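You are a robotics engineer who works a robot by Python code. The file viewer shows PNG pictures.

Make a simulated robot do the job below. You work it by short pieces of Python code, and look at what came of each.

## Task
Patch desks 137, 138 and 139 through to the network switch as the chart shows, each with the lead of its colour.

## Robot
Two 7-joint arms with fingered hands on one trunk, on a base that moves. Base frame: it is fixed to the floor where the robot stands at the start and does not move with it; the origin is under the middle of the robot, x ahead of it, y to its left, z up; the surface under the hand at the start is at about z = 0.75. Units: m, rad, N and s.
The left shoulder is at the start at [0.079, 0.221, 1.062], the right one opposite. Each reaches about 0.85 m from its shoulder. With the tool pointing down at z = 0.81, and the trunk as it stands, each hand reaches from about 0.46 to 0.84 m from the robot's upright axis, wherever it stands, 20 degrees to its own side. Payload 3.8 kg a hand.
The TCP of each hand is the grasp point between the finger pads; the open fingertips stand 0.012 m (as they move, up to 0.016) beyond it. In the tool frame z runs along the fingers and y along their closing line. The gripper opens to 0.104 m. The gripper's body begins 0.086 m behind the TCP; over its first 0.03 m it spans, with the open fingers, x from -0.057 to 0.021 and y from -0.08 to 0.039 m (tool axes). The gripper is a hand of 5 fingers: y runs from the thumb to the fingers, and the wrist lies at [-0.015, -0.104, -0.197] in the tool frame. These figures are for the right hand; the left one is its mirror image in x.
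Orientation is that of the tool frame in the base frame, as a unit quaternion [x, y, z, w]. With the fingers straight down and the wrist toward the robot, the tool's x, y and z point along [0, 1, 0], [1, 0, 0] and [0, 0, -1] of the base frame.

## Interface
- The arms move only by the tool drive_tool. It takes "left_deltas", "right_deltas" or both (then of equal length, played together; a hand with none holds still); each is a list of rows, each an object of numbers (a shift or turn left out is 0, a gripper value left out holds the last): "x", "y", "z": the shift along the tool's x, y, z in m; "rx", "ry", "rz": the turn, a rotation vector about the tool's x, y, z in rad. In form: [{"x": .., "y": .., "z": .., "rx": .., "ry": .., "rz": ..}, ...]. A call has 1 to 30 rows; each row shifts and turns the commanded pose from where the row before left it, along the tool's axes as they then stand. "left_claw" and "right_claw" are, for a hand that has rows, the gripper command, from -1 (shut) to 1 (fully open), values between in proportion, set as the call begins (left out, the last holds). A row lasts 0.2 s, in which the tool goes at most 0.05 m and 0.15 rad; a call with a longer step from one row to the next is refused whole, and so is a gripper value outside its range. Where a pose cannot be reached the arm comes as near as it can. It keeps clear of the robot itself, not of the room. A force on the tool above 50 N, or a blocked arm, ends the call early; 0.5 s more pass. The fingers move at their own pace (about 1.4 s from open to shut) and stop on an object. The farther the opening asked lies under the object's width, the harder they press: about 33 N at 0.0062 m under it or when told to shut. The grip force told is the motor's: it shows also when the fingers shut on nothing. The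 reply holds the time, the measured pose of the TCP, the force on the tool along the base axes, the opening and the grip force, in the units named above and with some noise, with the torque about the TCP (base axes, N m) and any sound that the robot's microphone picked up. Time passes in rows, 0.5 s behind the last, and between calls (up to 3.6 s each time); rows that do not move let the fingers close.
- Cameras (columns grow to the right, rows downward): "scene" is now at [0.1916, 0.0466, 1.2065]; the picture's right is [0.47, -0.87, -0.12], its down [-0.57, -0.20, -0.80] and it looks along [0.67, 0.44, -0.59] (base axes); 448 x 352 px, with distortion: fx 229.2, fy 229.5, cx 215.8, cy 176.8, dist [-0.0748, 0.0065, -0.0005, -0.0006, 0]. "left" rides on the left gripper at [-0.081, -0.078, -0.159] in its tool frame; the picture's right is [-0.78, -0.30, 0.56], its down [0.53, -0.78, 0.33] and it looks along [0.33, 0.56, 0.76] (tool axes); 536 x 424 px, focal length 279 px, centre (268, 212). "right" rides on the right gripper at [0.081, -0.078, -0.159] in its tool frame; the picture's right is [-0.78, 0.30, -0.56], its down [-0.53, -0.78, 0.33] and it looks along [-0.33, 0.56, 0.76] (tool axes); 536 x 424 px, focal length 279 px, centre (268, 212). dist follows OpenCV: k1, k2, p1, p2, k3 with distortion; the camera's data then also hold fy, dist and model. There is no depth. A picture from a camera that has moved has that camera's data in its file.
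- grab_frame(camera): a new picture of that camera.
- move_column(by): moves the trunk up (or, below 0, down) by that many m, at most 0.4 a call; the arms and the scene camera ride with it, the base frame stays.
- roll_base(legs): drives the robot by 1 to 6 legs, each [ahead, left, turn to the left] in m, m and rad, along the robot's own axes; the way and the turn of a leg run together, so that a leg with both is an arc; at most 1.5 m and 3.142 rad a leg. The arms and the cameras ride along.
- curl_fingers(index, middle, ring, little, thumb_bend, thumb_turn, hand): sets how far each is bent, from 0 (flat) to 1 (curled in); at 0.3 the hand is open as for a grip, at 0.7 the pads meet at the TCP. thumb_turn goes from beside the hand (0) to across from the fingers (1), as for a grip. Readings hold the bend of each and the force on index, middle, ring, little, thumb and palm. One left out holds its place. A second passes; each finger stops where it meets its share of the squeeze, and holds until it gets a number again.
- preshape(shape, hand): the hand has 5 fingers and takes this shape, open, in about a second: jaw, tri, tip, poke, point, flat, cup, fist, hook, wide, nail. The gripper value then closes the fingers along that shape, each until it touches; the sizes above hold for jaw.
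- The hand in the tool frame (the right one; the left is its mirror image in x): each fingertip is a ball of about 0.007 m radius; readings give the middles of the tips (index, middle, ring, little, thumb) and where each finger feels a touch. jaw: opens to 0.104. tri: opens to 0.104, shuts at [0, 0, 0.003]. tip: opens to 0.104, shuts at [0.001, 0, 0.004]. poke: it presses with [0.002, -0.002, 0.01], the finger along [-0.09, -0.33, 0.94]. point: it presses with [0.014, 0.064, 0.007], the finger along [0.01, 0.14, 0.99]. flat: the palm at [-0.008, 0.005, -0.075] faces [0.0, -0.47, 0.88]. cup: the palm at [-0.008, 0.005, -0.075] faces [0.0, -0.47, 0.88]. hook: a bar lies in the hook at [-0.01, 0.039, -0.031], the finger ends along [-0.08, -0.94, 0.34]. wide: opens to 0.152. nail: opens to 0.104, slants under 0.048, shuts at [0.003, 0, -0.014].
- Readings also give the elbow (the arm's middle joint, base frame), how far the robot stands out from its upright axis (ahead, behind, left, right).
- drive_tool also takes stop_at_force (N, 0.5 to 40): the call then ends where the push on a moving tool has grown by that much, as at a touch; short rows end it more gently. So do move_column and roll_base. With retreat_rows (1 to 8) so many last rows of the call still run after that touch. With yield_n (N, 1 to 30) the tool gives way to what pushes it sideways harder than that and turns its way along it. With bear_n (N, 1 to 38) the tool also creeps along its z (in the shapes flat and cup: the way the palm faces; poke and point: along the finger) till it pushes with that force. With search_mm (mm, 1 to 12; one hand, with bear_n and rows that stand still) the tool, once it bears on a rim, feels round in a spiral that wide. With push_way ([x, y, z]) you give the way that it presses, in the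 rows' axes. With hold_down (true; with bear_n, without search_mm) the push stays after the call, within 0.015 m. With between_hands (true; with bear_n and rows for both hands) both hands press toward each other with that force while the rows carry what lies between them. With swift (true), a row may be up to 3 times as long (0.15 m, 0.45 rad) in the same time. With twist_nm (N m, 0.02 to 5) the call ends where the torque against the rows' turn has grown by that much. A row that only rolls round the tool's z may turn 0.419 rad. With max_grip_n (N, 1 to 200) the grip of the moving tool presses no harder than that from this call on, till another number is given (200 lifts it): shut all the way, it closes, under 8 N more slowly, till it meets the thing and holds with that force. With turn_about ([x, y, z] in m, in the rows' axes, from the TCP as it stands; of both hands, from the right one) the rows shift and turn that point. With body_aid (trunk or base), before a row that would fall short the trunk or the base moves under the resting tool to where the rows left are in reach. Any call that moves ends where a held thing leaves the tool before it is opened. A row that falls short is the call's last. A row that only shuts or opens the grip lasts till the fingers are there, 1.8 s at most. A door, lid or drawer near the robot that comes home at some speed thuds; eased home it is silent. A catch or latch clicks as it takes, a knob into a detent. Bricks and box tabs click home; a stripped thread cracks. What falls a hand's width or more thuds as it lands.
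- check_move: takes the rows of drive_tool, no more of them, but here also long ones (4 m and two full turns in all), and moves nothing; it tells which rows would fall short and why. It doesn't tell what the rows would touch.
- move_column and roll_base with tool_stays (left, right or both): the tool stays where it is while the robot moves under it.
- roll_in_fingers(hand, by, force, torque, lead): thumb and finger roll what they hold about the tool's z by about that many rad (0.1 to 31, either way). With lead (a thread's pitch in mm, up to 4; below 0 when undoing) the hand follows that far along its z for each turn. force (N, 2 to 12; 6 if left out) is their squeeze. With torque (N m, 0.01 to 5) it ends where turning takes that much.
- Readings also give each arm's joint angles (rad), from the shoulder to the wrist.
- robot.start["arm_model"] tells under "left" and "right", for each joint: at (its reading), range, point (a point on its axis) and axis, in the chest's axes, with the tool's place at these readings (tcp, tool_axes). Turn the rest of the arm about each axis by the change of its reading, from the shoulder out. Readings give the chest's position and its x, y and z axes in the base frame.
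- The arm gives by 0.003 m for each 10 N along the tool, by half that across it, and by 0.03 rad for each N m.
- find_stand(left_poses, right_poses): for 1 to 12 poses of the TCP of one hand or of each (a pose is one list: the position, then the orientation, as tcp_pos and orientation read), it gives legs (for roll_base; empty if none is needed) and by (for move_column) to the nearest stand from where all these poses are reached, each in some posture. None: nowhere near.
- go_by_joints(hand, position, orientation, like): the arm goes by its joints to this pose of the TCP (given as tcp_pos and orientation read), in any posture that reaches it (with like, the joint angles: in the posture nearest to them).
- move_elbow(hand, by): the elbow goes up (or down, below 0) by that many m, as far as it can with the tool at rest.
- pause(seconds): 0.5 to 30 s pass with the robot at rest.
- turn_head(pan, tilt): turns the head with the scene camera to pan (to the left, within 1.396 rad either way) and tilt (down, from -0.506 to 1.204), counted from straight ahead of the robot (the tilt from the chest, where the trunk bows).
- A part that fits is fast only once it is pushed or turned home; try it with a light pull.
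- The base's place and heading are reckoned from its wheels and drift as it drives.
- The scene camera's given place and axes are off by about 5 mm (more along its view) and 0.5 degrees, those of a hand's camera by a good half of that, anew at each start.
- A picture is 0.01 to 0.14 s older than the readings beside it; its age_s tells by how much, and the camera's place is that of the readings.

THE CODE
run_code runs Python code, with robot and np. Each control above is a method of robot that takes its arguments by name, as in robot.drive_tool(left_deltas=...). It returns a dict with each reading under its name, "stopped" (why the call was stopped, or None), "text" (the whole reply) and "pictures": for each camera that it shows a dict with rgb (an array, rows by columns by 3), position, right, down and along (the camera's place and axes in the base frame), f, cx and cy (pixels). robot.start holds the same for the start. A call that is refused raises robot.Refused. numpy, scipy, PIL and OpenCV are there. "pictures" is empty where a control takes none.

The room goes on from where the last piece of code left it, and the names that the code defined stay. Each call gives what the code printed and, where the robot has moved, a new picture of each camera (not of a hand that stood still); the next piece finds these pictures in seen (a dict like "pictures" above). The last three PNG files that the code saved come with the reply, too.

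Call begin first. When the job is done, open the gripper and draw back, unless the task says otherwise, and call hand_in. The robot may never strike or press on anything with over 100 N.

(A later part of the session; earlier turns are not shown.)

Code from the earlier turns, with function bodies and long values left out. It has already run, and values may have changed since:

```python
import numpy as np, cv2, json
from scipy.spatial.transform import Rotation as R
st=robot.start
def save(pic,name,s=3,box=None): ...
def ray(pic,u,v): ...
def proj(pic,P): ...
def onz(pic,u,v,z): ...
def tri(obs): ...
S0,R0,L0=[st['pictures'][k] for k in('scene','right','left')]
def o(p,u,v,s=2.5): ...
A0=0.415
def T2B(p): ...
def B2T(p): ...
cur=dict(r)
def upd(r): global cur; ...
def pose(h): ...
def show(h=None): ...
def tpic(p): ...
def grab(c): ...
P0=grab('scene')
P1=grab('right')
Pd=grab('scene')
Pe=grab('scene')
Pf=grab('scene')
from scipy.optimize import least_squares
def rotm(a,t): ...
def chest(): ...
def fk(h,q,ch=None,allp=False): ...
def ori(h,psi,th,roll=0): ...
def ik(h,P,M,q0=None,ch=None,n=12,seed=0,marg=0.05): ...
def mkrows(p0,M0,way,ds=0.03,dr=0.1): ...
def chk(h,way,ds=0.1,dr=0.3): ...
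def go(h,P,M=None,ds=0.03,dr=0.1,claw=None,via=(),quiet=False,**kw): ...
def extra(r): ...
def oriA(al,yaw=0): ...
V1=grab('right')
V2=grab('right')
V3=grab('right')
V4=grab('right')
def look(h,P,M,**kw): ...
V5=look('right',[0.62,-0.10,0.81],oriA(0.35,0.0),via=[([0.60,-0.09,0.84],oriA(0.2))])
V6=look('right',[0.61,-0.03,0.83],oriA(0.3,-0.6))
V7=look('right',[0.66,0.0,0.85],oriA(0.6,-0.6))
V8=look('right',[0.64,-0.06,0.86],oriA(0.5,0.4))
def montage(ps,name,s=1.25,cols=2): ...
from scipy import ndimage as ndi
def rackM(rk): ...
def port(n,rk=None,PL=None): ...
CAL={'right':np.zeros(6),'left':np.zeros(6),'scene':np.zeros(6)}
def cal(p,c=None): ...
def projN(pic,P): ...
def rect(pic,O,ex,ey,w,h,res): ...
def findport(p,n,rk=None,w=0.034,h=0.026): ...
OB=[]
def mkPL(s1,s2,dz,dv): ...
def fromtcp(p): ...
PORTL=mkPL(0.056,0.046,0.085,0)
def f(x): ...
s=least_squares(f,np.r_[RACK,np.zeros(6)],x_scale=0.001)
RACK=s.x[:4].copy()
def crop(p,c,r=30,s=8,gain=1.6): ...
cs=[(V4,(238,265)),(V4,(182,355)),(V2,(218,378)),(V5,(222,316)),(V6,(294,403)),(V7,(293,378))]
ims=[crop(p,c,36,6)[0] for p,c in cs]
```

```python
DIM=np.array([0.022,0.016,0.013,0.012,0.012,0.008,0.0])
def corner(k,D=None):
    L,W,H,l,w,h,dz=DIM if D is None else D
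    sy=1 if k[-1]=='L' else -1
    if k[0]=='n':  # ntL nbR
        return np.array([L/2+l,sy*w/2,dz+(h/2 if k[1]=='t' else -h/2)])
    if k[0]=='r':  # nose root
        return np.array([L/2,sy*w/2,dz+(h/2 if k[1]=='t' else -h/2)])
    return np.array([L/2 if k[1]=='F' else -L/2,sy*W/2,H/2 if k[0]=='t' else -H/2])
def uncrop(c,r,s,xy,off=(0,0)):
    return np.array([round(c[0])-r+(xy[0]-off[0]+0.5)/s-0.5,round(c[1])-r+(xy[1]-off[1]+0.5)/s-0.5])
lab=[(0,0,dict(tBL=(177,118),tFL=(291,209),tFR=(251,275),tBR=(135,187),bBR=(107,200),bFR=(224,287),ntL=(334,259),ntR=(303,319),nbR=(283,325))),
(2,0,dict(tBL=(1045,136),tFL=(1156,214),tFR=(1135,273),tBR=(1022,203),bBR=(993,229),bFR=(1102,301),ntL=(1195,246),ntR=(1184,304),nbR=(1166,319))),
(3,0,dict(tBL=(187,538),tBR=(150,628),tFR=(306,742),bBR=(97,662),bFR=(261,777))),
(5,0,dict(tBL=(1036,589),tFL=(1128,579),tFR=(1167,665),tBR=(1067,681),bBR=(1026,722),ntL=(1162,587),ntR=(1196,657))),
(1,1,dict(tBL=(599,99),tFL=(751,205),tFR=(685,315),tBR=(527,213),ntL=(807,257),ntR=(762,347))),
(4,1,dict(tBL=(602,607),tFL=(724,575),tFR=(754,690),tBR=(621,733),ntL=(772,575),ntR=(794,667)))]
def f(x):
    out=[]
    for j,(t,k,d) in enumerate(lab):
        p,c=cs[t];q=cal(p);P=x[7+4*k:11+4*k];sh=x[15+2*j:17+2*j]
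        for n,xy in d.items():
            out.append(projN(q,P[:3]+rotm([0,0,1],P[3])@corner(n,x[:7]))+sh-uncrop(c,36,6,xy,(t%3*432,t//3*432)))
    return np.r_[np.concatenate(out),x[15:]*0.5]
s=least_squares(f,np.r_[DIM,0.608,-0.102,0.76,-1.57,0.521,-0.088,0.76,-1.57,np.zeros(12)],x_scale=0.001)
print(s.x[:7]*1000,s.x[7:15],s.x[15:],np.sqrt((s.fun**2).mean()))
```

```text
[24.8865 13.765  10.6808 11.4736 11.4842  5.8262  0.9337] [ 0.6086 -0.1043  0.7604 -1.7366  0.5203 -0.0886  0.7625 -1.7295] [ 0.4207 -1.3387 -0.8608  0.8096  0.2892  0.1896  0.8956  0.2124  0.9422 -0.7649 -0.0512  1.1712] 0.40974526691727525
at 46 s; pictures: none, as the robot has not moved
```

```python
DIM=np.array([0.0255,0.0145,0.0115,0.0117,0.012,0.0075,0.0])
go('right',[0.50,-0.12,1.10],oriA(0.0),via=[([0.56,-0.06,1.02],oriA(0.3))])
print('left corner',onz(*o(Pf,413,220,2),0),'left wall',onz(*o(Pf,300,285,2),0),'pot',onz(*o(Pf,300,392,2),0),'leg',onz(*o(Pf,525,495,2),0))
print('right corner',onz(*o(Pe,476,205,2),0),'leg',onz(*o(Pe,345,485,2),0))
print('base front',onz(*o(Pd,440,367,2),0.25),onz(*o(Pd,440,367,2),0.0),'legs',onz(*o(Pd,235,292,2),0),onz(*o(Pd,643,291,2),0))
print('table edge',onz(*o(Pd,440,145,2),0.755),onz(*o(Pe,425,268,2),0.755),onz(*o(Pf,446,278,2),0.755))
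R0t=tpic(R0);R0t['cam']='right'
print('chart TL',tri([o(cal(R0t),272,394),(cal(P1),249.5,257),(P0,298,116)]))
print('chart BL',tri([o(cal(R0t),216,636),o(cal(V4),667,972),(cal(P1),188,320)]))
print('chart TR',tri([o(cal(R0t),678,495),(P0,427,120)]))
print('foot',onz(*o(cal(V2),672,893),0.758))
print('rack top',tri([o(cal(V4),1212,226),o(cal(V5),563,122,1.25),o(cal(V6),1162-670,87,1.25)]))
print('rack top L',tri([o(cal(V2),398,153),o(cal(V8),950-670,539-530,1.25)]))
print('wall',onz(*o(cal(V2),0,168),0.755),onz(*o(cal(R0t),669,350),0.755))
for n,xy in [('bf',(490,355)),('bn',(510,433)),('apex',(652,400))]: print(n,onz(*o(cal(R0t),*xy),0.762))
for n,xy in [('RL',(695,276)),('RR',(718,325)),('apex',(545,316))]: print(n,onz(*o(Pf,*xy,2),0.762))
```

```text
go right p [ 0.5022 -0.1225  1.1015] err [ 0.0022 -0.0025  0.0015] rot err [-0.004  0.002  0.005] F [-0.4  0.1 -0.4] w 0.0406 el [ 0.26 -0.41  1.18] stop None
left corner [0.9762 1.9545 0.    ] left wall [0.3306 1.9324 0.    ] pot [0.0892 1.3234 0.    ] leg [0.4546 0.522  0.    ]
right corner [ 0.9663 -2.1904  0.    ] leg [ 0.4623 -0.552   0.    ]
base front [ 0.2412 -0.0144  0.25  ] [ 0.2663 -0.0184  0.    ] legs [0.4624 0.5176 0.    ] [ 0.466  -0.5525  0.    ]
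table edge [ 0.4004 -0.0068  0.755 ] [ 0.4055 -0.6034  0.755 ] [0.3988 0.5765 0.755 ]
chart TL (array([ 0.6217, -0.1773,  0.9426]), array([0.0002, 0.0044, 0.0043]))
chart BL (array([ 0.5199, -0.1803,  0.7587]), array([0.0027, 0.0029, 0.0038]))
chart TR (array([ 0.6236, -0.472 ,  0.9402]), array([0.0025, 0.0025]))
foot [ 0.6621 -0.1792  0.758 ]
rack top (array([ 0.7527, -0.1645,  0.9641]), array([0.0006, 0.0007, 0.0004]))
rack top L (array([0.7512, 0.126 , 0.9624]), array([0.0008, 0.0008]))
wall [0.927 0.354 0.755] [ 0.9402 -0.6012  0.755 ]
bf [ 0.8376 -0.3656  0.762 ]
bn [ 0.7515 -0.3919  0.762 ]
apex [ 0.8492 -0.5673  0.762 ]
RL [0.6289 0.3204 0.762 ]
RR [0.5729 0.2487 0.762 ]
apex [0.4409 0.4043 0.762 ]
at 49 s; pictures: scene, right
```

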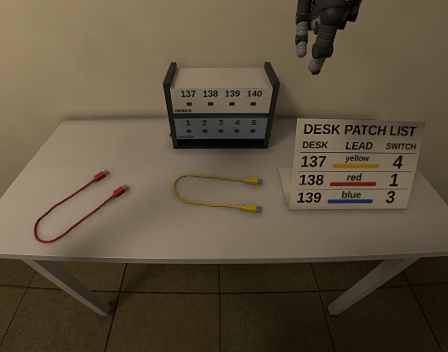

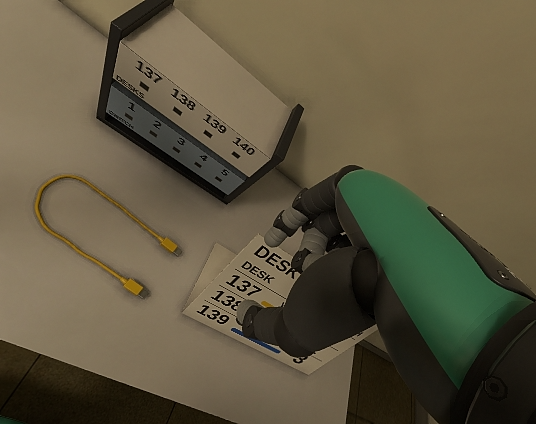

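```python
def base():
    b=cur['robot x, y, heading'];p=B2T([b[0],b[1],0]);return np.array([p[0],p[1],b[2]-A0])
def rollto(u,v,hd=0,**kw):
    b=base();d=rotm([0,0,1],-b[2])@np.array([u-b[0],v-b[1],0])
    r=upd(robot.roll_base(legs=[[float(d[0]),float(d[1]),float(hd-b[2])]],**kw));print('base',base(),r['stopped']);extra(r)
rollto(0.07,0.38)
show()
TH=0.5
chk('right',[([0.57,0.22,0.95],ori('right',0,TH)),([0.573,0.249,0.80],ori('right',-0.6,TH)),([0.573,0.249,0.765],ori('right',-0.6,TH)),([0.60,0.2,0.83],ori('right',-0.3,TH)),([0.735,0.072,0.823],ori('right',0,TH))]);
```

```text
base [0.069  0.3818 0.006 ] None
left p [0.5263 0.6837 1.1892] x [-0.013  1.    -0.001] z [-0.002 -0.001 -1.   ] F [-0.  -0.1 -0.2] w 0.1037 g 0.1 ff [0.0, 0.0, 0.0, 0.0, 0.0, 0.1]
   q [2.039, 1.047, -0.792, 1.784, 1.443, -2.011, 0.627] elbow [0.297 0.843 1.122]
right p [0.5697 0.264  1.1009] x [-0.015  1.    -0.001] z [-0.002 -0.001 -1.   ] F [ 1.1 -0.7 -0.3] w 0.0406 g 0.0 ff [0.0, 0.0, 0.1, 0.0, 0.0, 0.0]
   q [2.375, 0.824, -1.492, 1.923, -1.613, 1.606, -2.049] elbow [ 0.333 -0.034  1.184]
   stopped: None t 52.0
13 every row is in reach
right fingertips at the last pose, as now bent (base frame): [[0.657, 0.337, 0.82], [0.615, 0.353, 0.861], [0.597, 0.349, 0.86], [0.585, 0.344, 0.861], [0.634, 0.389, 0.821]]
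at 52 s; pictures: scene, right, left
```

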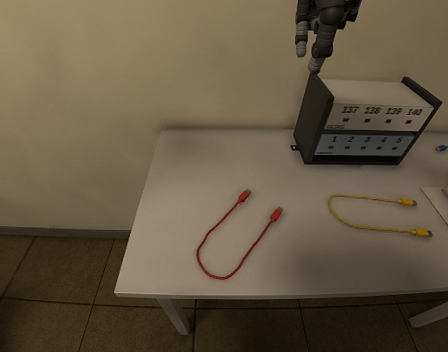

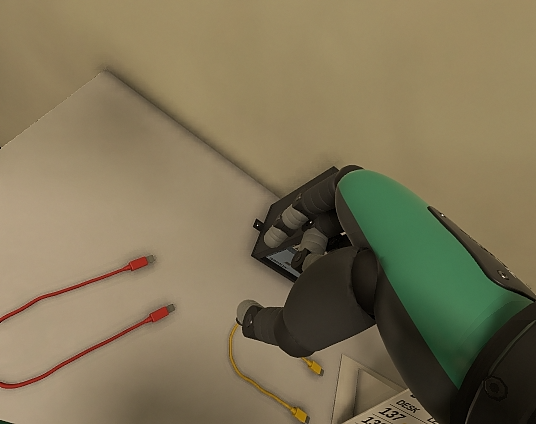

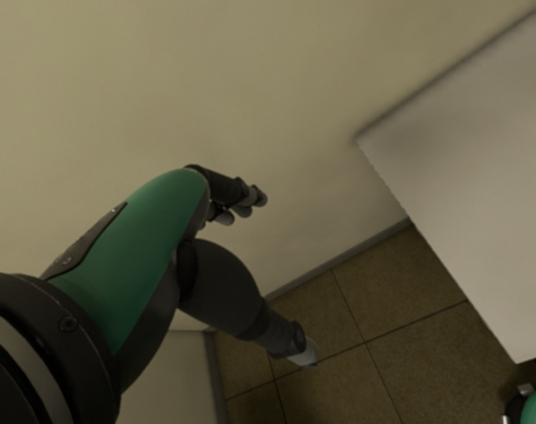

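```python
W0=grab('right')
W1=look('right',[0.56,0.25,0.84],ori('right',-0.6,TH),via=[([0.55,0.24,0.98],ori('right',0,TH))])
show('right')
save(W1,'a.png',2)
```

```text
go right p [0.5591 0.2493 0.8396] err [-0.0009 -0.0007 -0.0004] rot err [-0.005  0.001  0.002] F [ 0.2 -0.3  0.2] w 0.0406 el [0.42 0.13 1.16] stop None
right p [0.5588 0.2492 0.8395] x [ 0.726 -0.492  0.481] z [ 0.396 -0.273 -0.877] F [-0.3 -0.1 -1.3] w 0.0406 g 0.0 ff [0.1, 0.1, 0.0, 0.0, 0.0, 0.0]
   q [2.21, 0.206, -2.168, 1.709, -1.381, 1.822, 0.518] elbow [0.422 0.125 1.164]
   stopped: None t 57.5
at 58 s; pictures: scene, right, a.png
```

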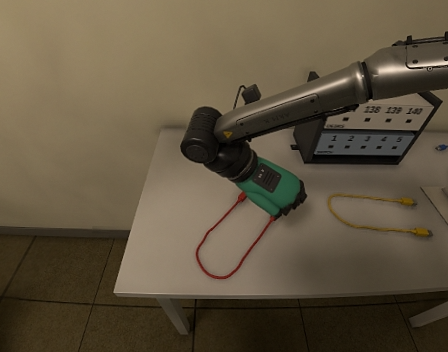

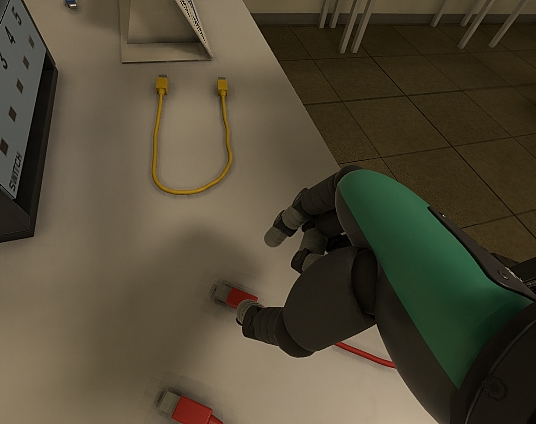

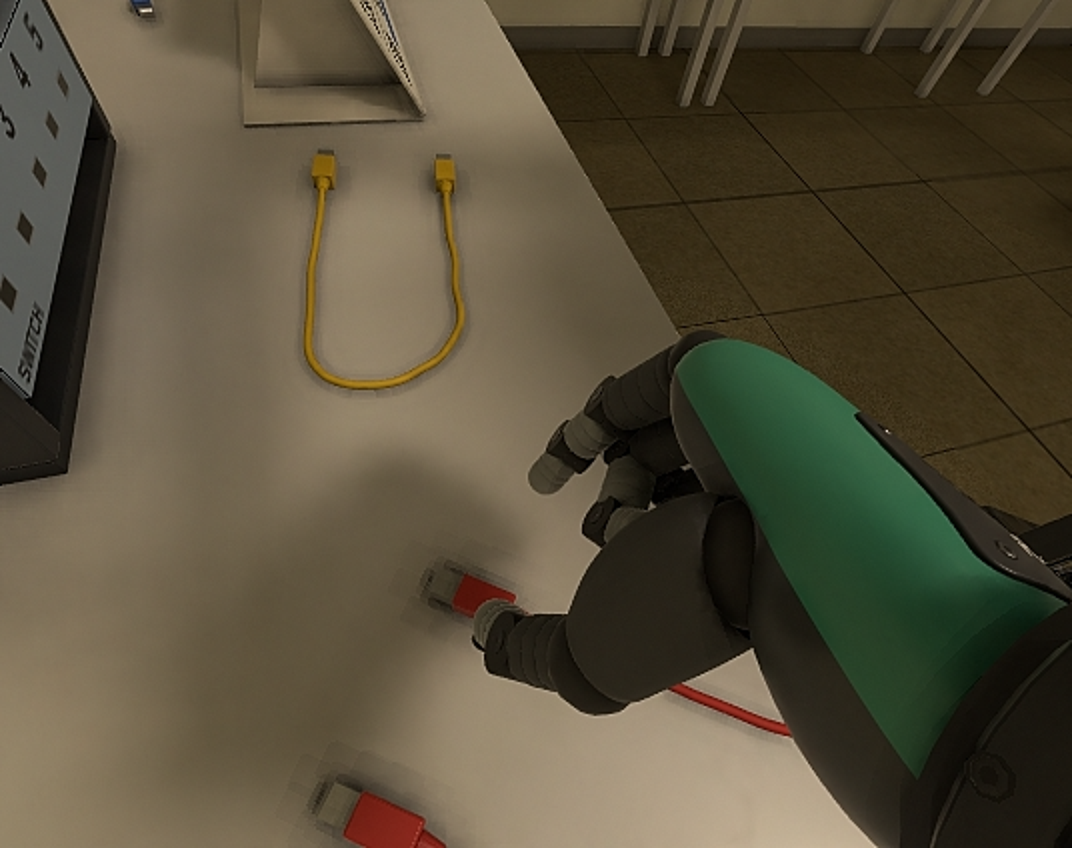

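```python
def cmask(rgb,col):
    a=np.asarray(rgb).astype(float);r,g,b=a[...,0],a[...,1],a[...,2];s=r+g+b+10
    if col=='red': return np.clip(((r-g)/s-0.06)/0.32,0,1)
    if col=='yellow': return np.clip(((g-b)/s-0.09)/0.26,0,1)*(r>g)
    if col=='blue': return np.clip(((b-r)/s+0.03)/0.36,0,1)
def boxpts(c,h): return np.array([[c[0]+i*h[0],c[1]+j*h[1],c[2]+k*h[2]] for i in(-1,1) for j in(-1,1) for k in(-1,1)])
def plugparts():
    L,W,H,l,w,h,dz=DIM;an=np.linspace(0,2*np.pi,10,endpoint=False)
    boot=np.r_[np.c_[np.full(10,-L/2),0.0045*np.cos(an),0.0045*np.sin(an)],np.c_[np.full(10,-L/2-0.012),0.0032*np.cos(an),0.0032*np.sin(an)]]
    return boxpts([0,0,0],[L/2,W/2,H/2]),boot,boxpts([L/2+l/2,0,dz],[l/2,w/2,h/2])
from scipy.spatial import ConvexHull
def sd(pts2,G):
    e=ConvexHull(pts2).equations;return (G@e[:,:2].T+e[:,2]).max(-1)
def fitflat(pics,col,P,psi,z=None,ex=None):
    body,boot,nose=plugparts();P=np.array(P,float)
    qs=[cal(p) for p in pics];ms=[cmask(p['rgb'],col) for p in pics]
    x=np.r_[P,psi]
    for sig in(2.5,1.0,0.5):
        Gs=[]
        for q,m in zip(qs,ms):
            M=rotm([0,0,1],x[3]);b2=projN(q,x[:3]+body@M.T);o2=projN(q,x[:3]+boot@M.T)
            H,W=m.shape;G=np.stack(np.meshgrid(np.arange(W),np.arange(H)),-1).reshape(-1,2)
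            G=G[np.abs(G-b2.mean(0)).max(1)<70]
            G=G[np.minimum(sd(b2,G),sd(o2,G))<2+2*sig]
            Gs.append((G,ndi.gaussian_filter(m,sig)[G[:,1],G[:,0]] if sig>0.6 else m[G[:,1],G[:,0]]))
        def f(y):
            M=rotm([0,0,1],y[3]);out=[]
            for q,(G,m) in zip(qs,Gs):
                d=np.minimum(sd(projN(q,y[:3]+body@M.T),G),sd(projN(q,y[:3]+boot@M.T),G))
                out.append(1/(1+np.exp(np.clip(d/(sig*0.7),-30,30)))-m)
            return np.r_[np.concatenate(out),0 if z is None else (y[2]-z)*1e5]
        x=least_squares(f,x,x_scale=[.001,.001,.001,.05],diff_step=None).x
    return x
EDG=[(0,1),(2,3),(4,5),(6,7),(0,2),(1,3),(4,6),(5,7),(0,4),(1,5),(2,6),(3,7)]
def overlay(p,P,M,r=40,s=7,extra_pts=(),c=None,gain=1.6,draw=True):
    q=cal(p);c=projN(q,P) if c is None else c;im,Mx=crop(p,c,r,s,gain);body,boot,nose=plugparts()
    t=lambda X:(projN(q,X)@Mx[:,:2].T+Mx[:,2])
    if draw:
      for b,cl in((body,(0,255,0)),(nose,(0,255,255))):
        a=t(P+b@M.T)
        for i,j in EDG: cv2.line(im,tuple(a[i].round().astype(int)),tuple(a[j].round().astype(int)),cl,1,cv2.LINE_AA)
    for X in extra_pts: cv2.circle(im,tuple(t(X).round().astype(int)),3,(255,0,255),-1)
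    return im
def Rz(a): return rotm([0,0,1],a)
def seed(p,col,P,z=0.761,rad=25):
    q=cal(p);m=ndi.gaussian_filter(cmask(p['rgb'],col),3);c=projN(q,P);yy,xx=np.mgrid[:m.shape[0],:m.shape[1]]
    m=m*((xx-c[0])**2+(yy-c[1])**2<rad**2);w=m>0.9*m.max();return onz(q,xx[w].mean(),yy[w].mean(),z)
W2=look('right',[0.555,0.295,0.81],ori('right',-0.6,TH))
for ps in([W0],[W2]):
    x=fitflat(ps,'red',seed(ps[0],'red',[0.573,0.249,0.761]),-0.6,0.761);print(x)
x=fitflat([W0,W2],'red',x[:3],x[3]);print(x)
montage([overlay(p,x[:3],Rz(x[3])) for p in(W0,W2)],'a.png',1)
```

```text
go right p [0.5568 0.2965 0.812 ] err [0.0018 0.0015 0.002 ] rot err [ 0.001  0.005 -0.004] F [0.4 0.2 0.4] w 0.0406 el [0.43 0.17 1.13] stop None
[ 0.5729  0.2392  0.761  -0.6623]
[ 0.5674  0.2446  0.761  -0.6656]
[ 0.5674  0.2436  0.7595 -0.6655]
at 59 s; pictures: scene, right, a.png
```

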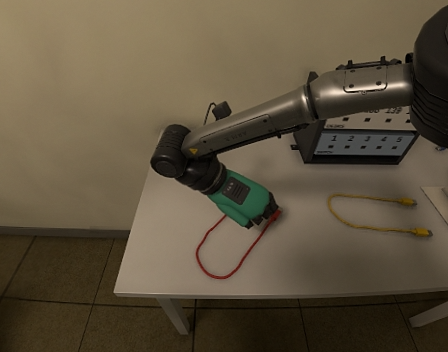

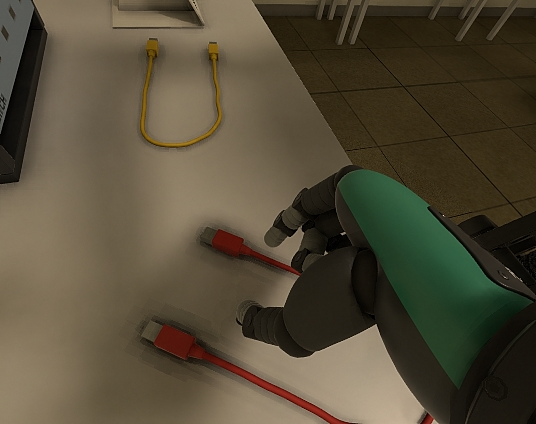

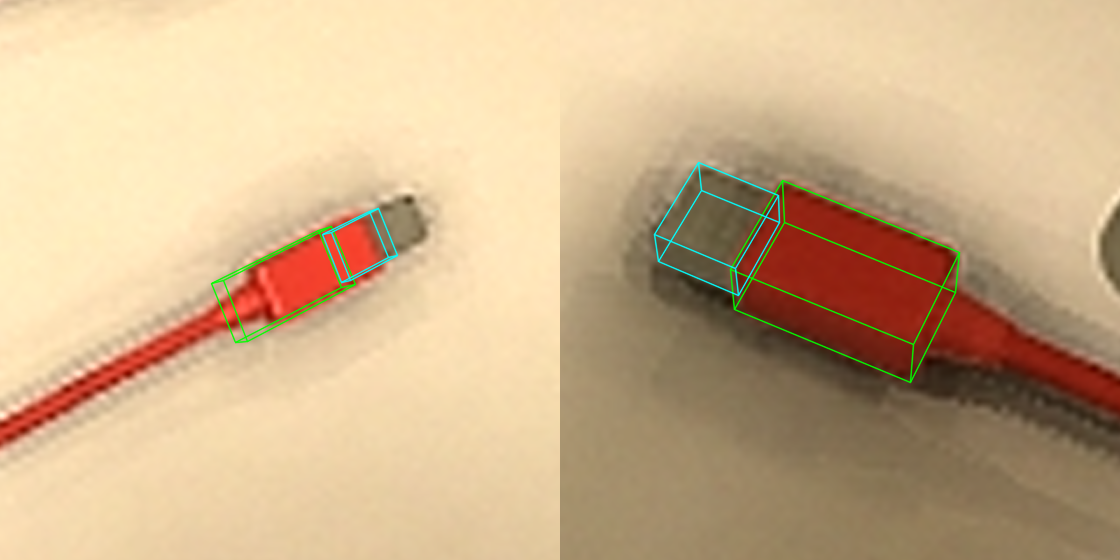

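```python
X=[W0,W1,W2]
X.append(look('right',[0.62,0.13,0.86],ori('right',0,TH),via=[([0.57,0.25,0.86],ori('right',-0.4,TH))]))
X.append(look('right',[0.70,0.075,0.83],ori('right',0,TH)))
X.append(look('right',[0.66,0.09,0.88],ori('right',0.2,1.0)))
X.append(look('right',[0.62,0.06,0.86],ori('right',0.6,0.7)))
X.append(look('right',[0.60,0.04,0.88],ori('right',1.0,0.1)))
X.append(look('right',[0.55,0.04,0.95],oriA(0.4,0.2)))
montage(X[3:],'a.png',0.85,3)
```

```text
go right p [0.6194 0.1279 0.8581] err [-0.0006 -0.0021 -0.0019] rot err [ 0.005 -0.001 -0.002] F [-0.  -0.3  0.1] w 0.0406 el [ 0.36 -0.02  1.16] stop None
go right p [0.6964 0.0763 0.8293] err [-0.0036  0.0013 -0.0007] rot err [ 0.003 -0.     0.006] F [ 0.5 -0.1  0.2] w 0.0406 el [ 0.37 -0.03  1.12] stop None
go right p [0.6623 0.09   0.8814] err [0.0023 0.     0.0014] rot err [-0.001  0.001 -0.007] F [-0.2  0.4  0.7] w 0.0406 el [ 0.3  -0.09  1.11] stop None
go right p [0.6198 0.0599 0.8578] err [-0.0002 -0.0001 -0.0022] rot err [ 0.003 -0.006  0.007] F [ 0.2 -0.1 -0.1] w 0.0406 el [ 0.19 -0.13  1.06] stop None
go right p [0.6001 0.041  0.8806] err [0.0001 0.001  0.0006] rot err [-0.002  0.01   0.002] F [-0.2  0.1 -0.1] w 0.0406 el [ 0.23 -0.12  1.09] stop None
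go right p [0.5503 0.0386 0.9494] err [ 0.0003 -0.0014 -0.0006] rot err [ 0.004 -0.009 -0.006] F [ 0.5 -0.4  0. ] w 0.0406 el [ 0.08 -0.12  1.02] stop None
at 73 s; pictures: scene, right, a.png
```

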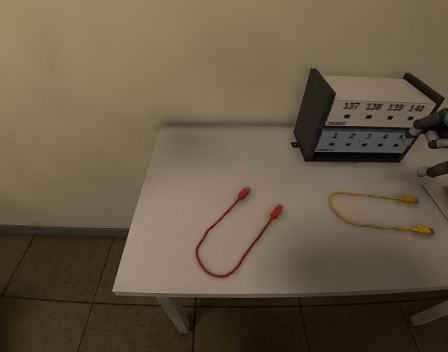

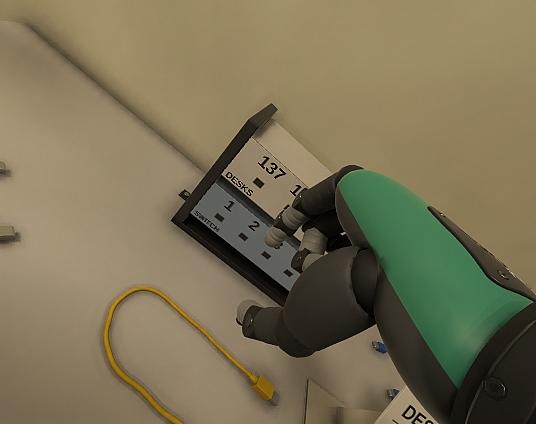

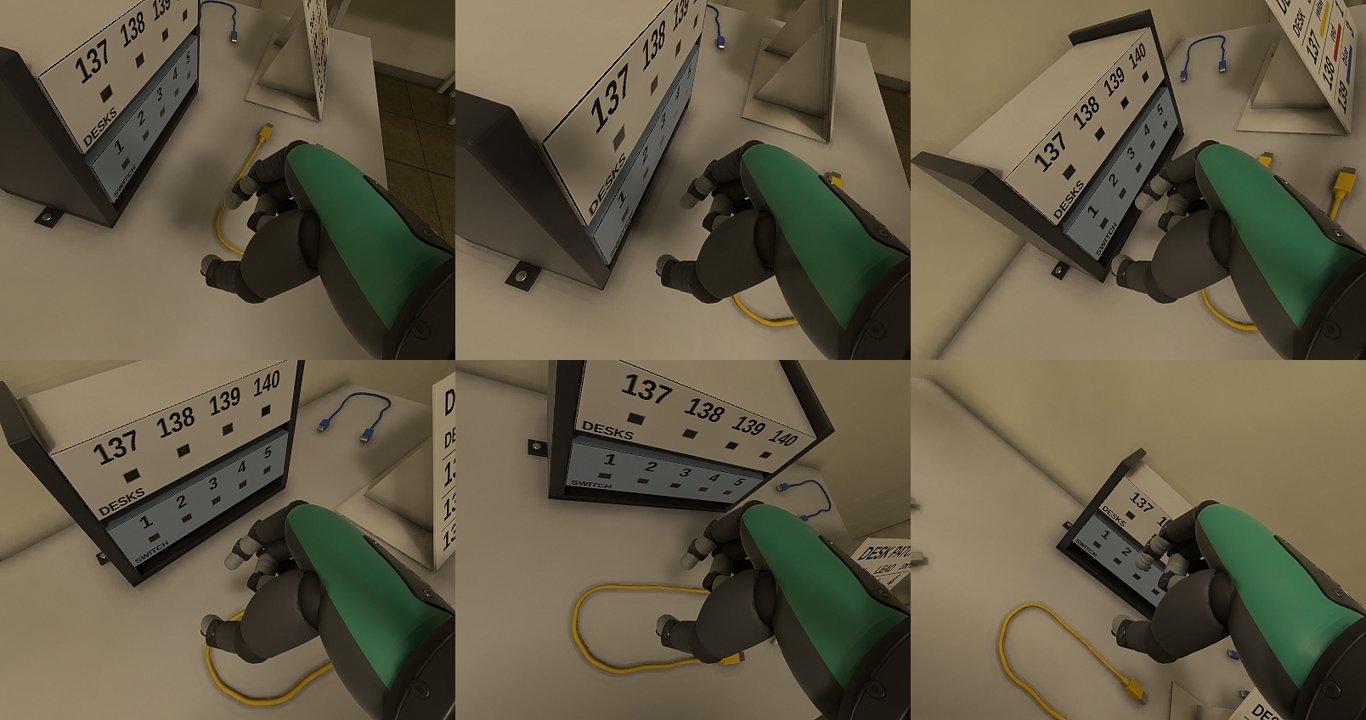

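```python
def getobs(ps,rk=None,**kw):
    ob=[]
    for p in ps:
        s=''
        for n in PORTL:
            b=findport(p,n,rk,**kw)
            if b: ob.append((p,n,b[0]));s+=' '+n
        print(p['id'],s)
    return ob
print(tri([o(cal(X[6]),153,538-360,0.85),o(cal(X[7]),604-455.6,475-360,0.85),o(cal(X[3]),125,164,0.85),(cal(X[8]),219,217)]))
print(port('1'))
OB2=getobs(X[1:],w=0.04,h=0.036)
```

```text
(array([0.7466, 0.0728, 0.8214]), array([0.0021, 0.0025, 0.0012, 0.0007]))
[0.7476 0.072  0.8226]
19  2 3 4 5
20  4
21  137 138 139 140 1 2 3 4 5
22  137
23  137 138 139 140 1 2 3 4 5
24  137 138 139 140 1 2 3 4 5
25  137 138 139 140 1 2 3 4 5
26  137 1 2 3 4
at 73 s; pictures: none, as the robot has not moved
```

```python
def bundle(groups,cam,mode=lambda p:p,c0=None,sp=0.001,sr=0.002,verbose=True):
    ids=sorted({p['id'] for g in groups for p,n,uv in g});ng=len(groups)
    byid={}
    for gi,g in enumerate(groups):
        for p,n,uv in g: byid.setdefault(p['id'],[p,gi,[],[]]);byid[p['id']][2].append(n);byid[p['id']][3].append(uv)
    def f(x):
        out=[x[:3]/0.003,x[3:6]/0.006];o0=7+3*ng
        for k,i in enumerate(ids):
            p,gi,ns,uv=byid[i];e=x[o0+6*k:o0+6*k+6];g=x[7+3*gi:10+3*gi];rk=np.r_[g[:2],x[6],g[2]]
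            q=cal(mode(p),x[:6]+e)
            out+= [((projN(q,np.array([port(n,rk) for n in ns]))-np.array(uv))/0.3).ravel(),e[:3]/sp,e[3:]/sr]
        return np.concatenate(out)
    x0=np.r_[CAL[cam] if c0 is None else c0,RACK[2],np.tile(RACK[[0,1,3]],ng),np.zeros(6*len(ids))]
    s=least_squares(f,x0,x_scale=0.001,loss='soft_l1',f_scale=2)
    sg=np.sqrt(np.diag(np.linalg.inv(s.jac.T@s.jac)))
    if verbose:
        print('cost',s.cost,'cal',s.x[:6],'z',s.x[6],'racks',s.x[7:7+3*ng]);print(' sig',sg[:7+3*ng])
        E=s.x[7+3*ng:].reshape(-1,6);print(' view rms',np.sqrt((E**2).mean(0)))
    return s.x
OB2=[b for b in OB2 if b[0]['id'] not in (19,20)]
xa=bundle([OB,OB2],'right');xb=bundle([OB,OB2],'right',fromtcp)
print(xa[13:].reshape(-1,6)*1000)
```

```text
cost 8.819454576184295 cal [-0.0009 -0.0017  0.0033  0.0051  0.0042  0.0002] z 0.8185646165094077 racks [ 0.7482 -0.0193  0.0023  0.7465 -0.0182  0.0061]
 sig [0.0008 0.0008 0.001  0.0013 0.0017 0.0016 0.0011 0.0008 0.0008 0.0026 0.0008 0.0007 0.0026]
 view rms [0.0003 0.0005 0.0005 0.0005 0.0005 0.0004]
cost 11.024028432982877 cal [-0.0012 -0.0025  0.0029  0.0045  0.0046  0.0006] z 0.818580530987003 racks [ 0.7485 -0.0184  0.002   0.7465 -0.0187  0.0057]
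 sig [0.0008 0.0008 0.001  0.0013 0.0017 0.0016 0.0011 0.0008 0.0008 0.0026 0.0008 0.0008 0.0026]
 view rms [0.0004 0.0007 0.0003 0.0007 0.0005 0.0005]
[[-0.4076 -0.234  -0.1333  0.5396 -0.5467 -0.538 ]
 [ 0.6027 -0.178   0.6788  0.411   0.9221  0.0981]
 [ 0.0294  1.0807 -1.1048 -0.5833 -0.3692 -0.984 ]
 [-0.0602 -0.3231 -0.3883  0.2257  0.1254  0.2069]
 [-0.0389 -0.4156  0.4068  0.1701 -0.4358  1.0033]
 [-0.0237  0.2088  0.0902  0.1841  0.0953  0.0856]
 [-0.2458  0.5507  0.2218 -1.0564 -0.0589 -0.1103]
 [ 0.3891 -0.4364  0.045   0.5918  0.4977  0.1459]
 [ 0.5201  0.382   0.2132  0.1453  0.8852 -0.3067]
 [-0.0627 -0.5426 -0.1121  0.299  -0.0506  0.0709]
 [-0.375  -0.2499 -0.344  -0.0151 -0.1957  0.3104]
 [-0.5921  0.081  -0.3773 -0.5889 -0.6324 -0.1539]
 [ 0.1798  0.393   1.2293 -0.4564  0.2721  0.1335]
 [-0.0013 -0.3909 -0.0289  0.6278 -0.0376  0.0597]]
at 73 s; pictures: none, as the robot has not moved
```

```python
CAL['right']=xa[:6].copy();RACK=np.array([xa[10],xa[11],xa[6],xa[12]])
for ps in([W0],[W2]):
    x=fitflat(ps,'red',seed(ps[0],'red',[0.573,0.249,0.761]),-0.66,0.759);print(x)
x=fitflat([W0,W2],'red',x[:3],x[3]);print(x)
y=fitflat([V2,V4,V7,V1],'yellow',[0.608,-0.104,0.76],-1.73);print('yellow F',y)
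d=np.array([np.cos(x[3]),np.sin(x[3]),0])
W3=look('right',x[:3]+[0,0,0.03]+0.03*np.array([-d[1],d[0],0])-0.01*d,ori('right',x[3],TH),via=[([0.57,0.15,0.92],ori('right',0.3,TH)),([0.57,0.26,0.86],ori('right',x[3],TH))],claw=-0.3)
x3=fitflat([W3],'red',x[:3],x[3],x[2]);print(x3)
x=fitflat([W0,W2,W3],'red',x[:3],x[3]);print(x)
montage([overlay(p,x[:3],Rz(x[3]),s=5) for p in(W0,W2,W3)],'a.png',1,3)
```

```text
[ 0.5705  0.2403  0.759  -0.6663]
[ 0.5705  0.2448  0.759  -0.6675]
[ 0.5699  0.2406  0.7514 -0.6657]
yellow F [ 0.6094 -0.1036  0.7548 -1.7188]
go right p [0.5585 0.076  0.9403] err [-0.022  -0.1944  0.1589] rot err [-0.475  0.174  1.829] F [ 0.6 -0.7 -0.2] w 0.0361 el [ 0.13 -0.13  1.04] stop None
  >> right hand out of reach, approached as far as the arm can: row 6 (row 6: joint 4 at its end (1 is at the shoulder); short by 0.009 m and 0.105 rad)
[ 0.571   0.2429  0.7514 -0.6676]
[ 0.5699  0.2421  0.754  -0.6578]
at 75 s; pictures: scene, right, a.png
```

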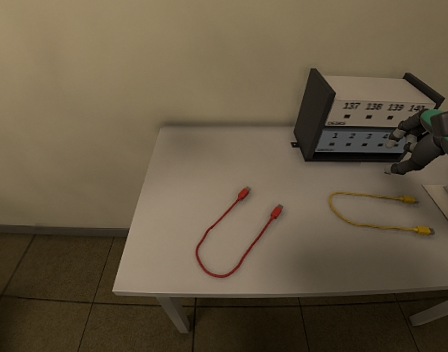

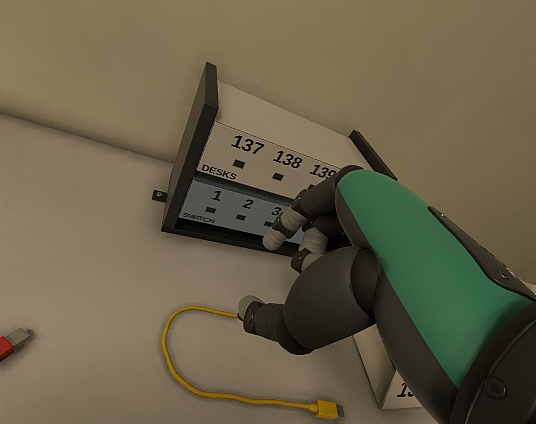

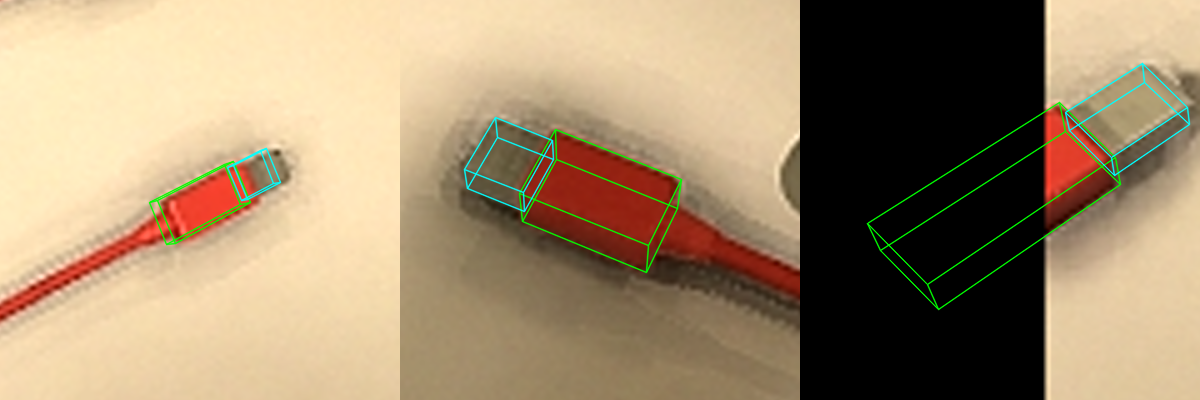

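```python
ZP=0.756
x=fitflat([W2],'red',x[:3],x[3],ZP);print(x)
d=np.array([np.cos(x[3]),np.sin(x[3]),0])
way=[([0.62,0.07,0.90],ori('right',1.0,0.1)),([0.62,0.13,0.88],ori('right',0,TH)),([0.58,0.26,0.85],ori('right',x[3],TH)),(x[:3]+[0,0,0.035]+0.03*np.array([-d[1],d[0],0])-0.01*d,ori('right',x[3],TH))]
c=chk('right',way)
if 'every row' in c['text']:
    W3=look('right',*way[-1],via=way[:-1])
    x3=fitflat([W3],'red',x[:3],x[3],ZP);print(x3)
    print(fitflat([W0,W2,W3],'red',x[:3],x[3]))
    montage([overlay(p,x3[:3],Rz(x3[3]),s=5) for p in(W0,W2,W3)],'a.png',1,3)
```

```text
[ 0.5702  0.2432  0.756  -0.6676]
10 every row is in reach
right fingertips at the last pose, as now bent (base frame): [[0.418, 0.46, 0.788], [0.395, 0.496, 0.829], [0.378, 0.504, 0.828], [0.365, 0.508, 0.829], [0.431, 0.51, 0.789]]
go right p [0.5816 0.2746 0.7916] err [0.0007 0.0017 0.0006] rot err [-0.    -0.001  0.   ] F [-0.4  0.6 -0.3] w 0.0361 el [0.44 0.15 1.1 ] stop None
[ 0.5699  0.2435  0.756  -0.6545]
[ 0.5695  0.2415  0.7525 -0.6597]
at 81 s; pictures: scene, right, a.png
```

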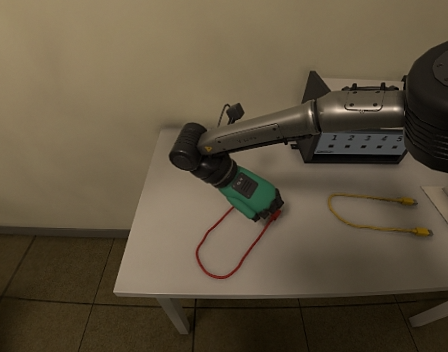

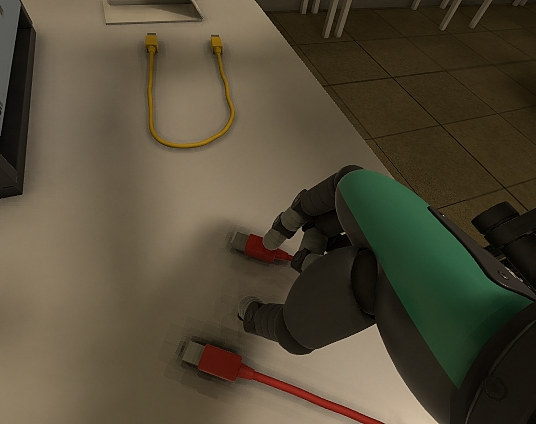

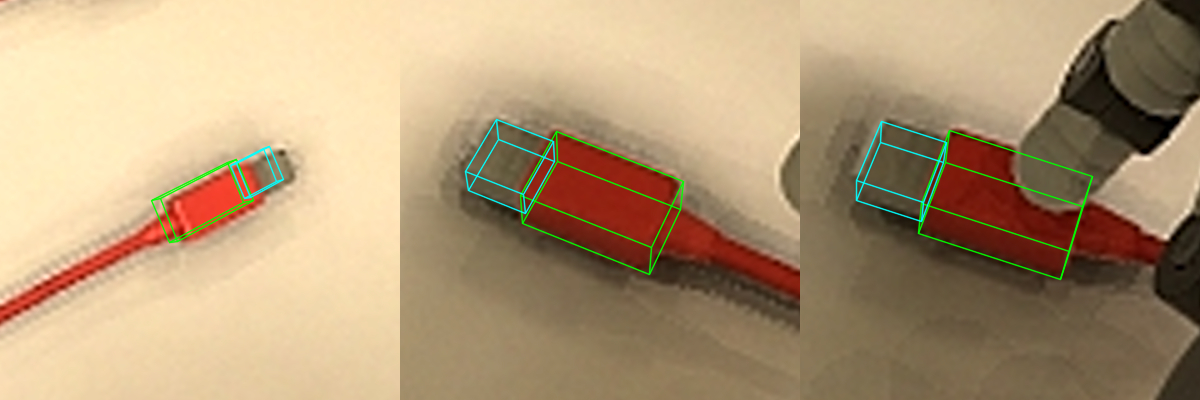

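```python
PIN=np.array([0.0007,-0.0005,0.0035])
def fine(h,P,M,tol=0.0006,n=3,**kw):
    for i in range(n):
        p,m=pose(h)
        if np.linalg.norm(p-P)<tol and np.linalg.norm(R.from_matrix(m@M.T).as_rotvec())<0.006:break
        rows=mkrows(p,m,[(P,M)],0.01,0.05)+[{}]
        r=upd(robot.drive_tool(**{h+'_deltas':rows},**kw));extra(r)
        if r['stopped']:print(r['stopped']);break
    p,m=pose(h);print('fine',p,'err',((p-P)*1000).round(1),'rot',R.from_matrix(m@M.T).as_rotvec().round(3),'F',B2T(cur[h+'_wrist_force']).round(1))
def shift(h,dv,step=0.002,tail=0,**kw):
    p,m=pose(h);rows=mkrows(p,m,[(p+np.array(dv),m)],step)+[{}]*tail
    r=upd(robot.drive_tool(**{h+'_deltas':rows},**kw));p2,m=pose(h)
    print('shift',p2,'moved',((p2-p)*1000).round(1),'F',B2T(r.get(h+'_mean force',r[h+'_wrist_force'])).round(1),'w',r[h+'_width'],'ff',r[h+'_finger forces'],'stop',r['stopped']);extra(r);return r
pl=np.array([0.570,0.243,ZP]);psi=-0.663;d=np.array([np.cos(psi),np.sin(psi),0]);M=ori('right',psi,TH)
G=pl-0.002*d-M@PIN
go('right',G+[0,0,0.022],M,via=[(G+[0,0,0.038],M)],ds=0.015)
fine('right',G+[0,0,0.018],M)
r=shift('right',[0,0,-0.022],0.001,stop_at_force=2.5)
print(r['text'])
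W4=grab('right');montage([overlay(W4,pl,Rz(psi),r=60,s=7)],'a.png',1,1)
```

```text
go right p [0.5682 0.2449 0.7806] err [ 0.0019 -0.0003 -0.0001] rot err [ 0.    -0.004 -0.004] F [-0.1  0.3  0.7] w 0.0361 el [0.44 0.13 1.11] stop None
fine [0.5674 0.246  0.7775] err [1.  0.8 0.8] rot [ 0.001 -0.002 -0.004] F [-0.8  0.6  0.6]
shift [0.5644 0.246  0.7632] moved [ -3.   -0.  -14.3] F [-0.4 -0.1  1.9] w 0.0363 ff [0.2, 0.0, 0.0, 0.1, 1.2, 0.0] stop stopped in row 18 (right hand): the force on the tool changed by as much as was asked; the commanded pose now lies on the row's line, as far along as the tool got
  >> right_touch: [[-0.0045, 0.028, 0.0119], -, -, -, [-0.0051, -0.0278, 0.011]]
  >> stopped in row 18 (right hand): the force on the tool changed by as much as was asked; the commanded pose now lies on the row's line, as far along as the tool got
time: 88.0
left_tcp_pos: [0.2077, 0.837, 1.189]
left_orientation: [0.543, 0.84, 0.0, -0.001]
left_wrist_force: [-0.1, -0.2, -0.4]
left_moment: [0.01, -0.04, 0.0]
left_width: 0.1037
left_gripper_force: 0.0
left_shape: jaw
left_bend: [0.3, 0.3, 0.3, 0.3, 0.3, 0.97]
left_finger forces: [0.1, 0.0, 0.0, 0.0, 0.0, 0.0]
left_fingertips: [[-0.0068, 0.0579, 0.003], [0.0108, 0.0597, 0.004], [0.0284, 0.0598, 0.0007], [0.0435, 0.0569, -0.019], [0.0001, -0.0591, 0.0018]]
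left_joint angles: [2.073, 1.042, -0.803, 1.77, 1.449, -2.021, 0.625]
left_elbow: [-0.0686, 0.8924, 1.1199]
right_tcp_pos: [0.4173, 0.4527, 0.7632]
right_orientation: [0.961, -0.122, 0.246, 0.03]
right_wrist_force: [-0.3, -0.2, 1.9]
right_moment: [0.05, -0.03, 0.0]
right_width: 0.0363
right_gripper_force: 0.1
right_shape: tip
right_bend: [0.55, 0.93, 0.95, 0.96, 0.56, 1.0]
right_finger forces: [0.2, 0.0, 0.0, 0.1, 1.2, 0.0]
right_fingertips: [[0.0002, 0.0256, 0.0039], [-0.0084, -0.0034, -0.0469], [-0.0249, -0.0073, -0.0548], [-0.0358, -0.0076, -0.0623], [0.0, -0.0263, 0.0025]]
right_touch: [[-0.0045, 0.028, 0.0119], -, -, -, [-0.0051, -0.0278, 0.011]]
right_joint angles: [2.014, 0.187, -2.176, 1.597, -1.487, 1.791, 0.592]
right_elbow: [0.3497, 0.2997, 1.1022]
right joints allow a turn about the tool's z of: [2.618, -3.491]
trunk travel left (down, up): [-0.148, 0.309]
robot x, y, heading: [-0.0907, 0.3768, 0.421]
stands out: [0.539, 0.331, 0.54, 0.358]
chest position: [-0.0525, 0.3905, 1.0695]
chest axes: [[0.8823, 0.4007, -0.2471], [-0.4135, 0.9105, -0.0002], [0.225, 0.1024, 0.969]]
head pan, tilt: [0.0, 0.55]
stopped in row 18 (right hand): the force on the tool changed by as much as was asked; the commanded pose now lies on the row's line, as far along as the tool got
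at 88 s; pictures: scene, right, a.png
```

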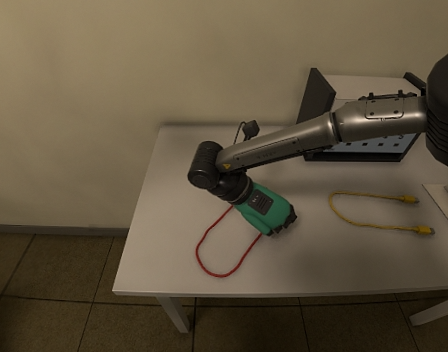

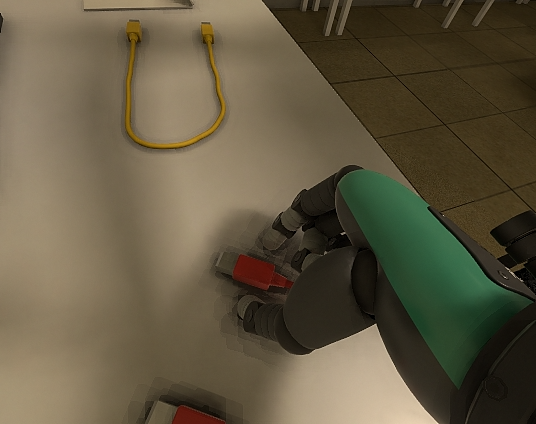

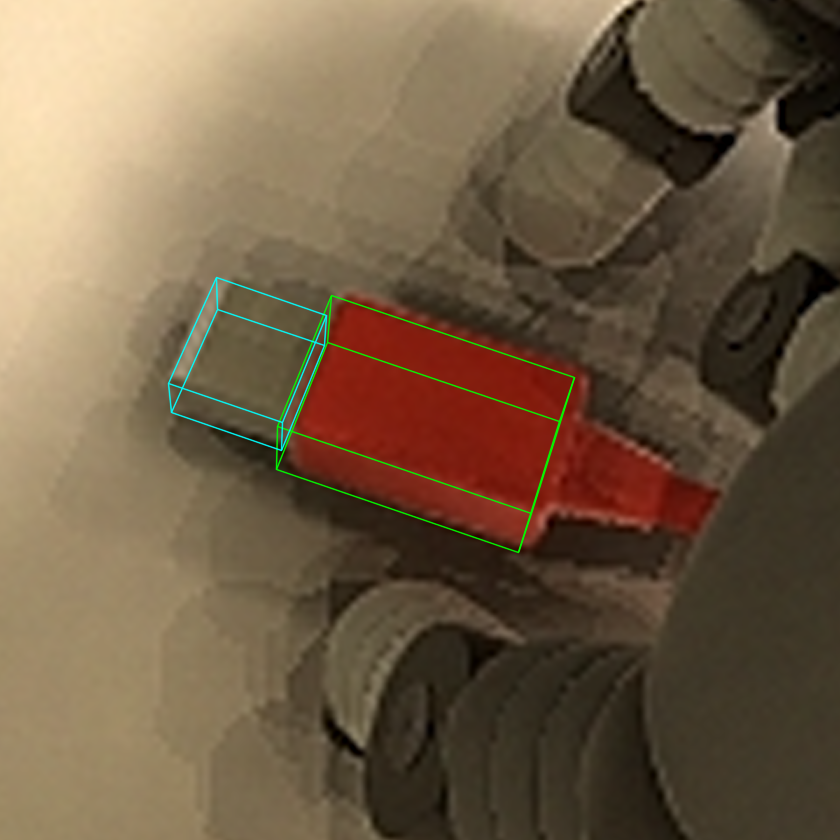

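```python
def extra(r):
    for l in r['text'].split('\n'):
        k=l.split(':')[0]
        if k in st or k.endswith('mean force') or 'joints allow' in k or l==r.get('stopped'): continue
        print('  >>',l)
print(fitflat([W4],'red',pl,psi,0.7565))
def grip(h,claw,n=4,**kw):
    r=upd(robot.drive_tool(**{h+'_deltas':[{}]*n,h+'_claw':claw},**kw))
    print('grip w',r[h+'_width'],'g',r[h+'_gripper_force'],'ff',r[h+'_finger forces'],'F',B2T(r[h+'_mean force']).round(1) if h+'_mean force' in r else None,'p',pose(h)[0],'tips',r[h+'_fingertips'][0],r[h+'_fingertips'][4],r['stopped']);extra(r);return r
r=grip('right',-1,8,max_grip_n=6)
W5=grab('right');montage([overlay(W5,pl,Rz(psi),r=60,s=7)],'a.png',1,1)
```

```text
[ 0.5686  0.2436  0.7565 -0.6631]
grip w 0.0106 g 3.3 ff [2.6, 0.0, 0.0, 0.1, 4.2, 0.0] F [-0.1  0.3  1.7] p [0.5634 0.2458 0.7621] tips [0.0008, 0.0107, 0.0041] [0.0016, -0.016, 0.0028] None
  >> right_touch: [[0.001, 0.0058, 0.0035], -, -, -, [-0.0013, -0.0117, 0.0057]]
at 90 s; pictures: scene, right, a.png
```

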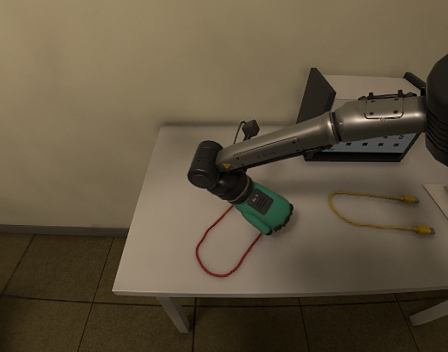

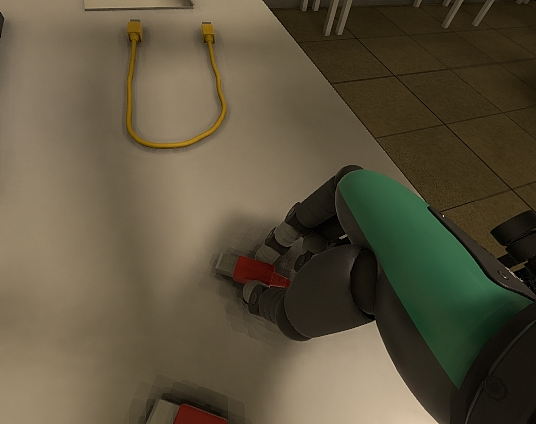

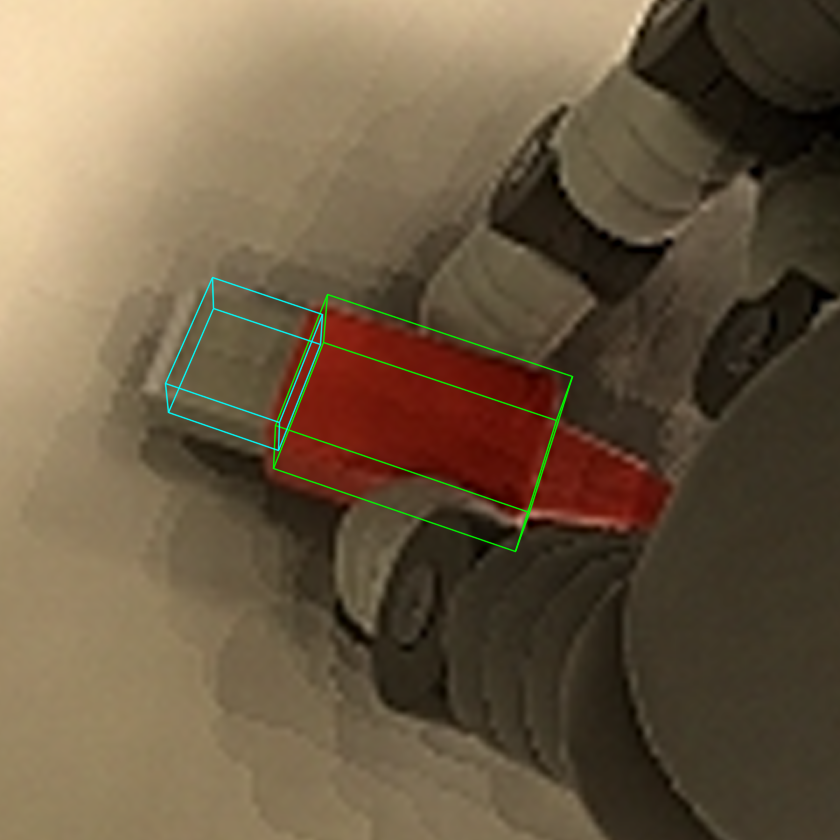

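```python
r=grip('right',-1,5,max_grip_n=16)
W6=grab('right')
r=shift('right',[0,0,0.03],0.005,tail=2)
W7=grab('right')
montage([crop(p,(255,275),50,5)[0] for p in(W5,W6,W7)],'a.png',0.9,3)
```

```text
grip w 0.0096 g 7.4 ff [7.0, 0.1, 0.0, 0.0, 8.8, 0.1] F [-0.1  0.5  1.8] p [0.5634 0.2453 0.7618] tips [0.0007, 0.0103, 0.0041] [0.0009, -0.0146, 0.0032] None
  >> right_touch: [[0.0011, 0.0059, 0.0035], -, -, -, [-0.0001, -0.0109, 0.0051]]
shift [0.5664 0.2476 0.7905] moved [ 3.   2.4 28.7] F [0.5 0.  0.1] w 0.0104 ff [6.2, 0.0, 0.0, 0.0, 6.2, 0.0] stop None
  >> right_touch: [[0.0011, 0.0058, 0.0043], -, -, -, [0.0007, -0.0089, 0.0035]]
at 94 s; pictures: scene, right, a.png
```

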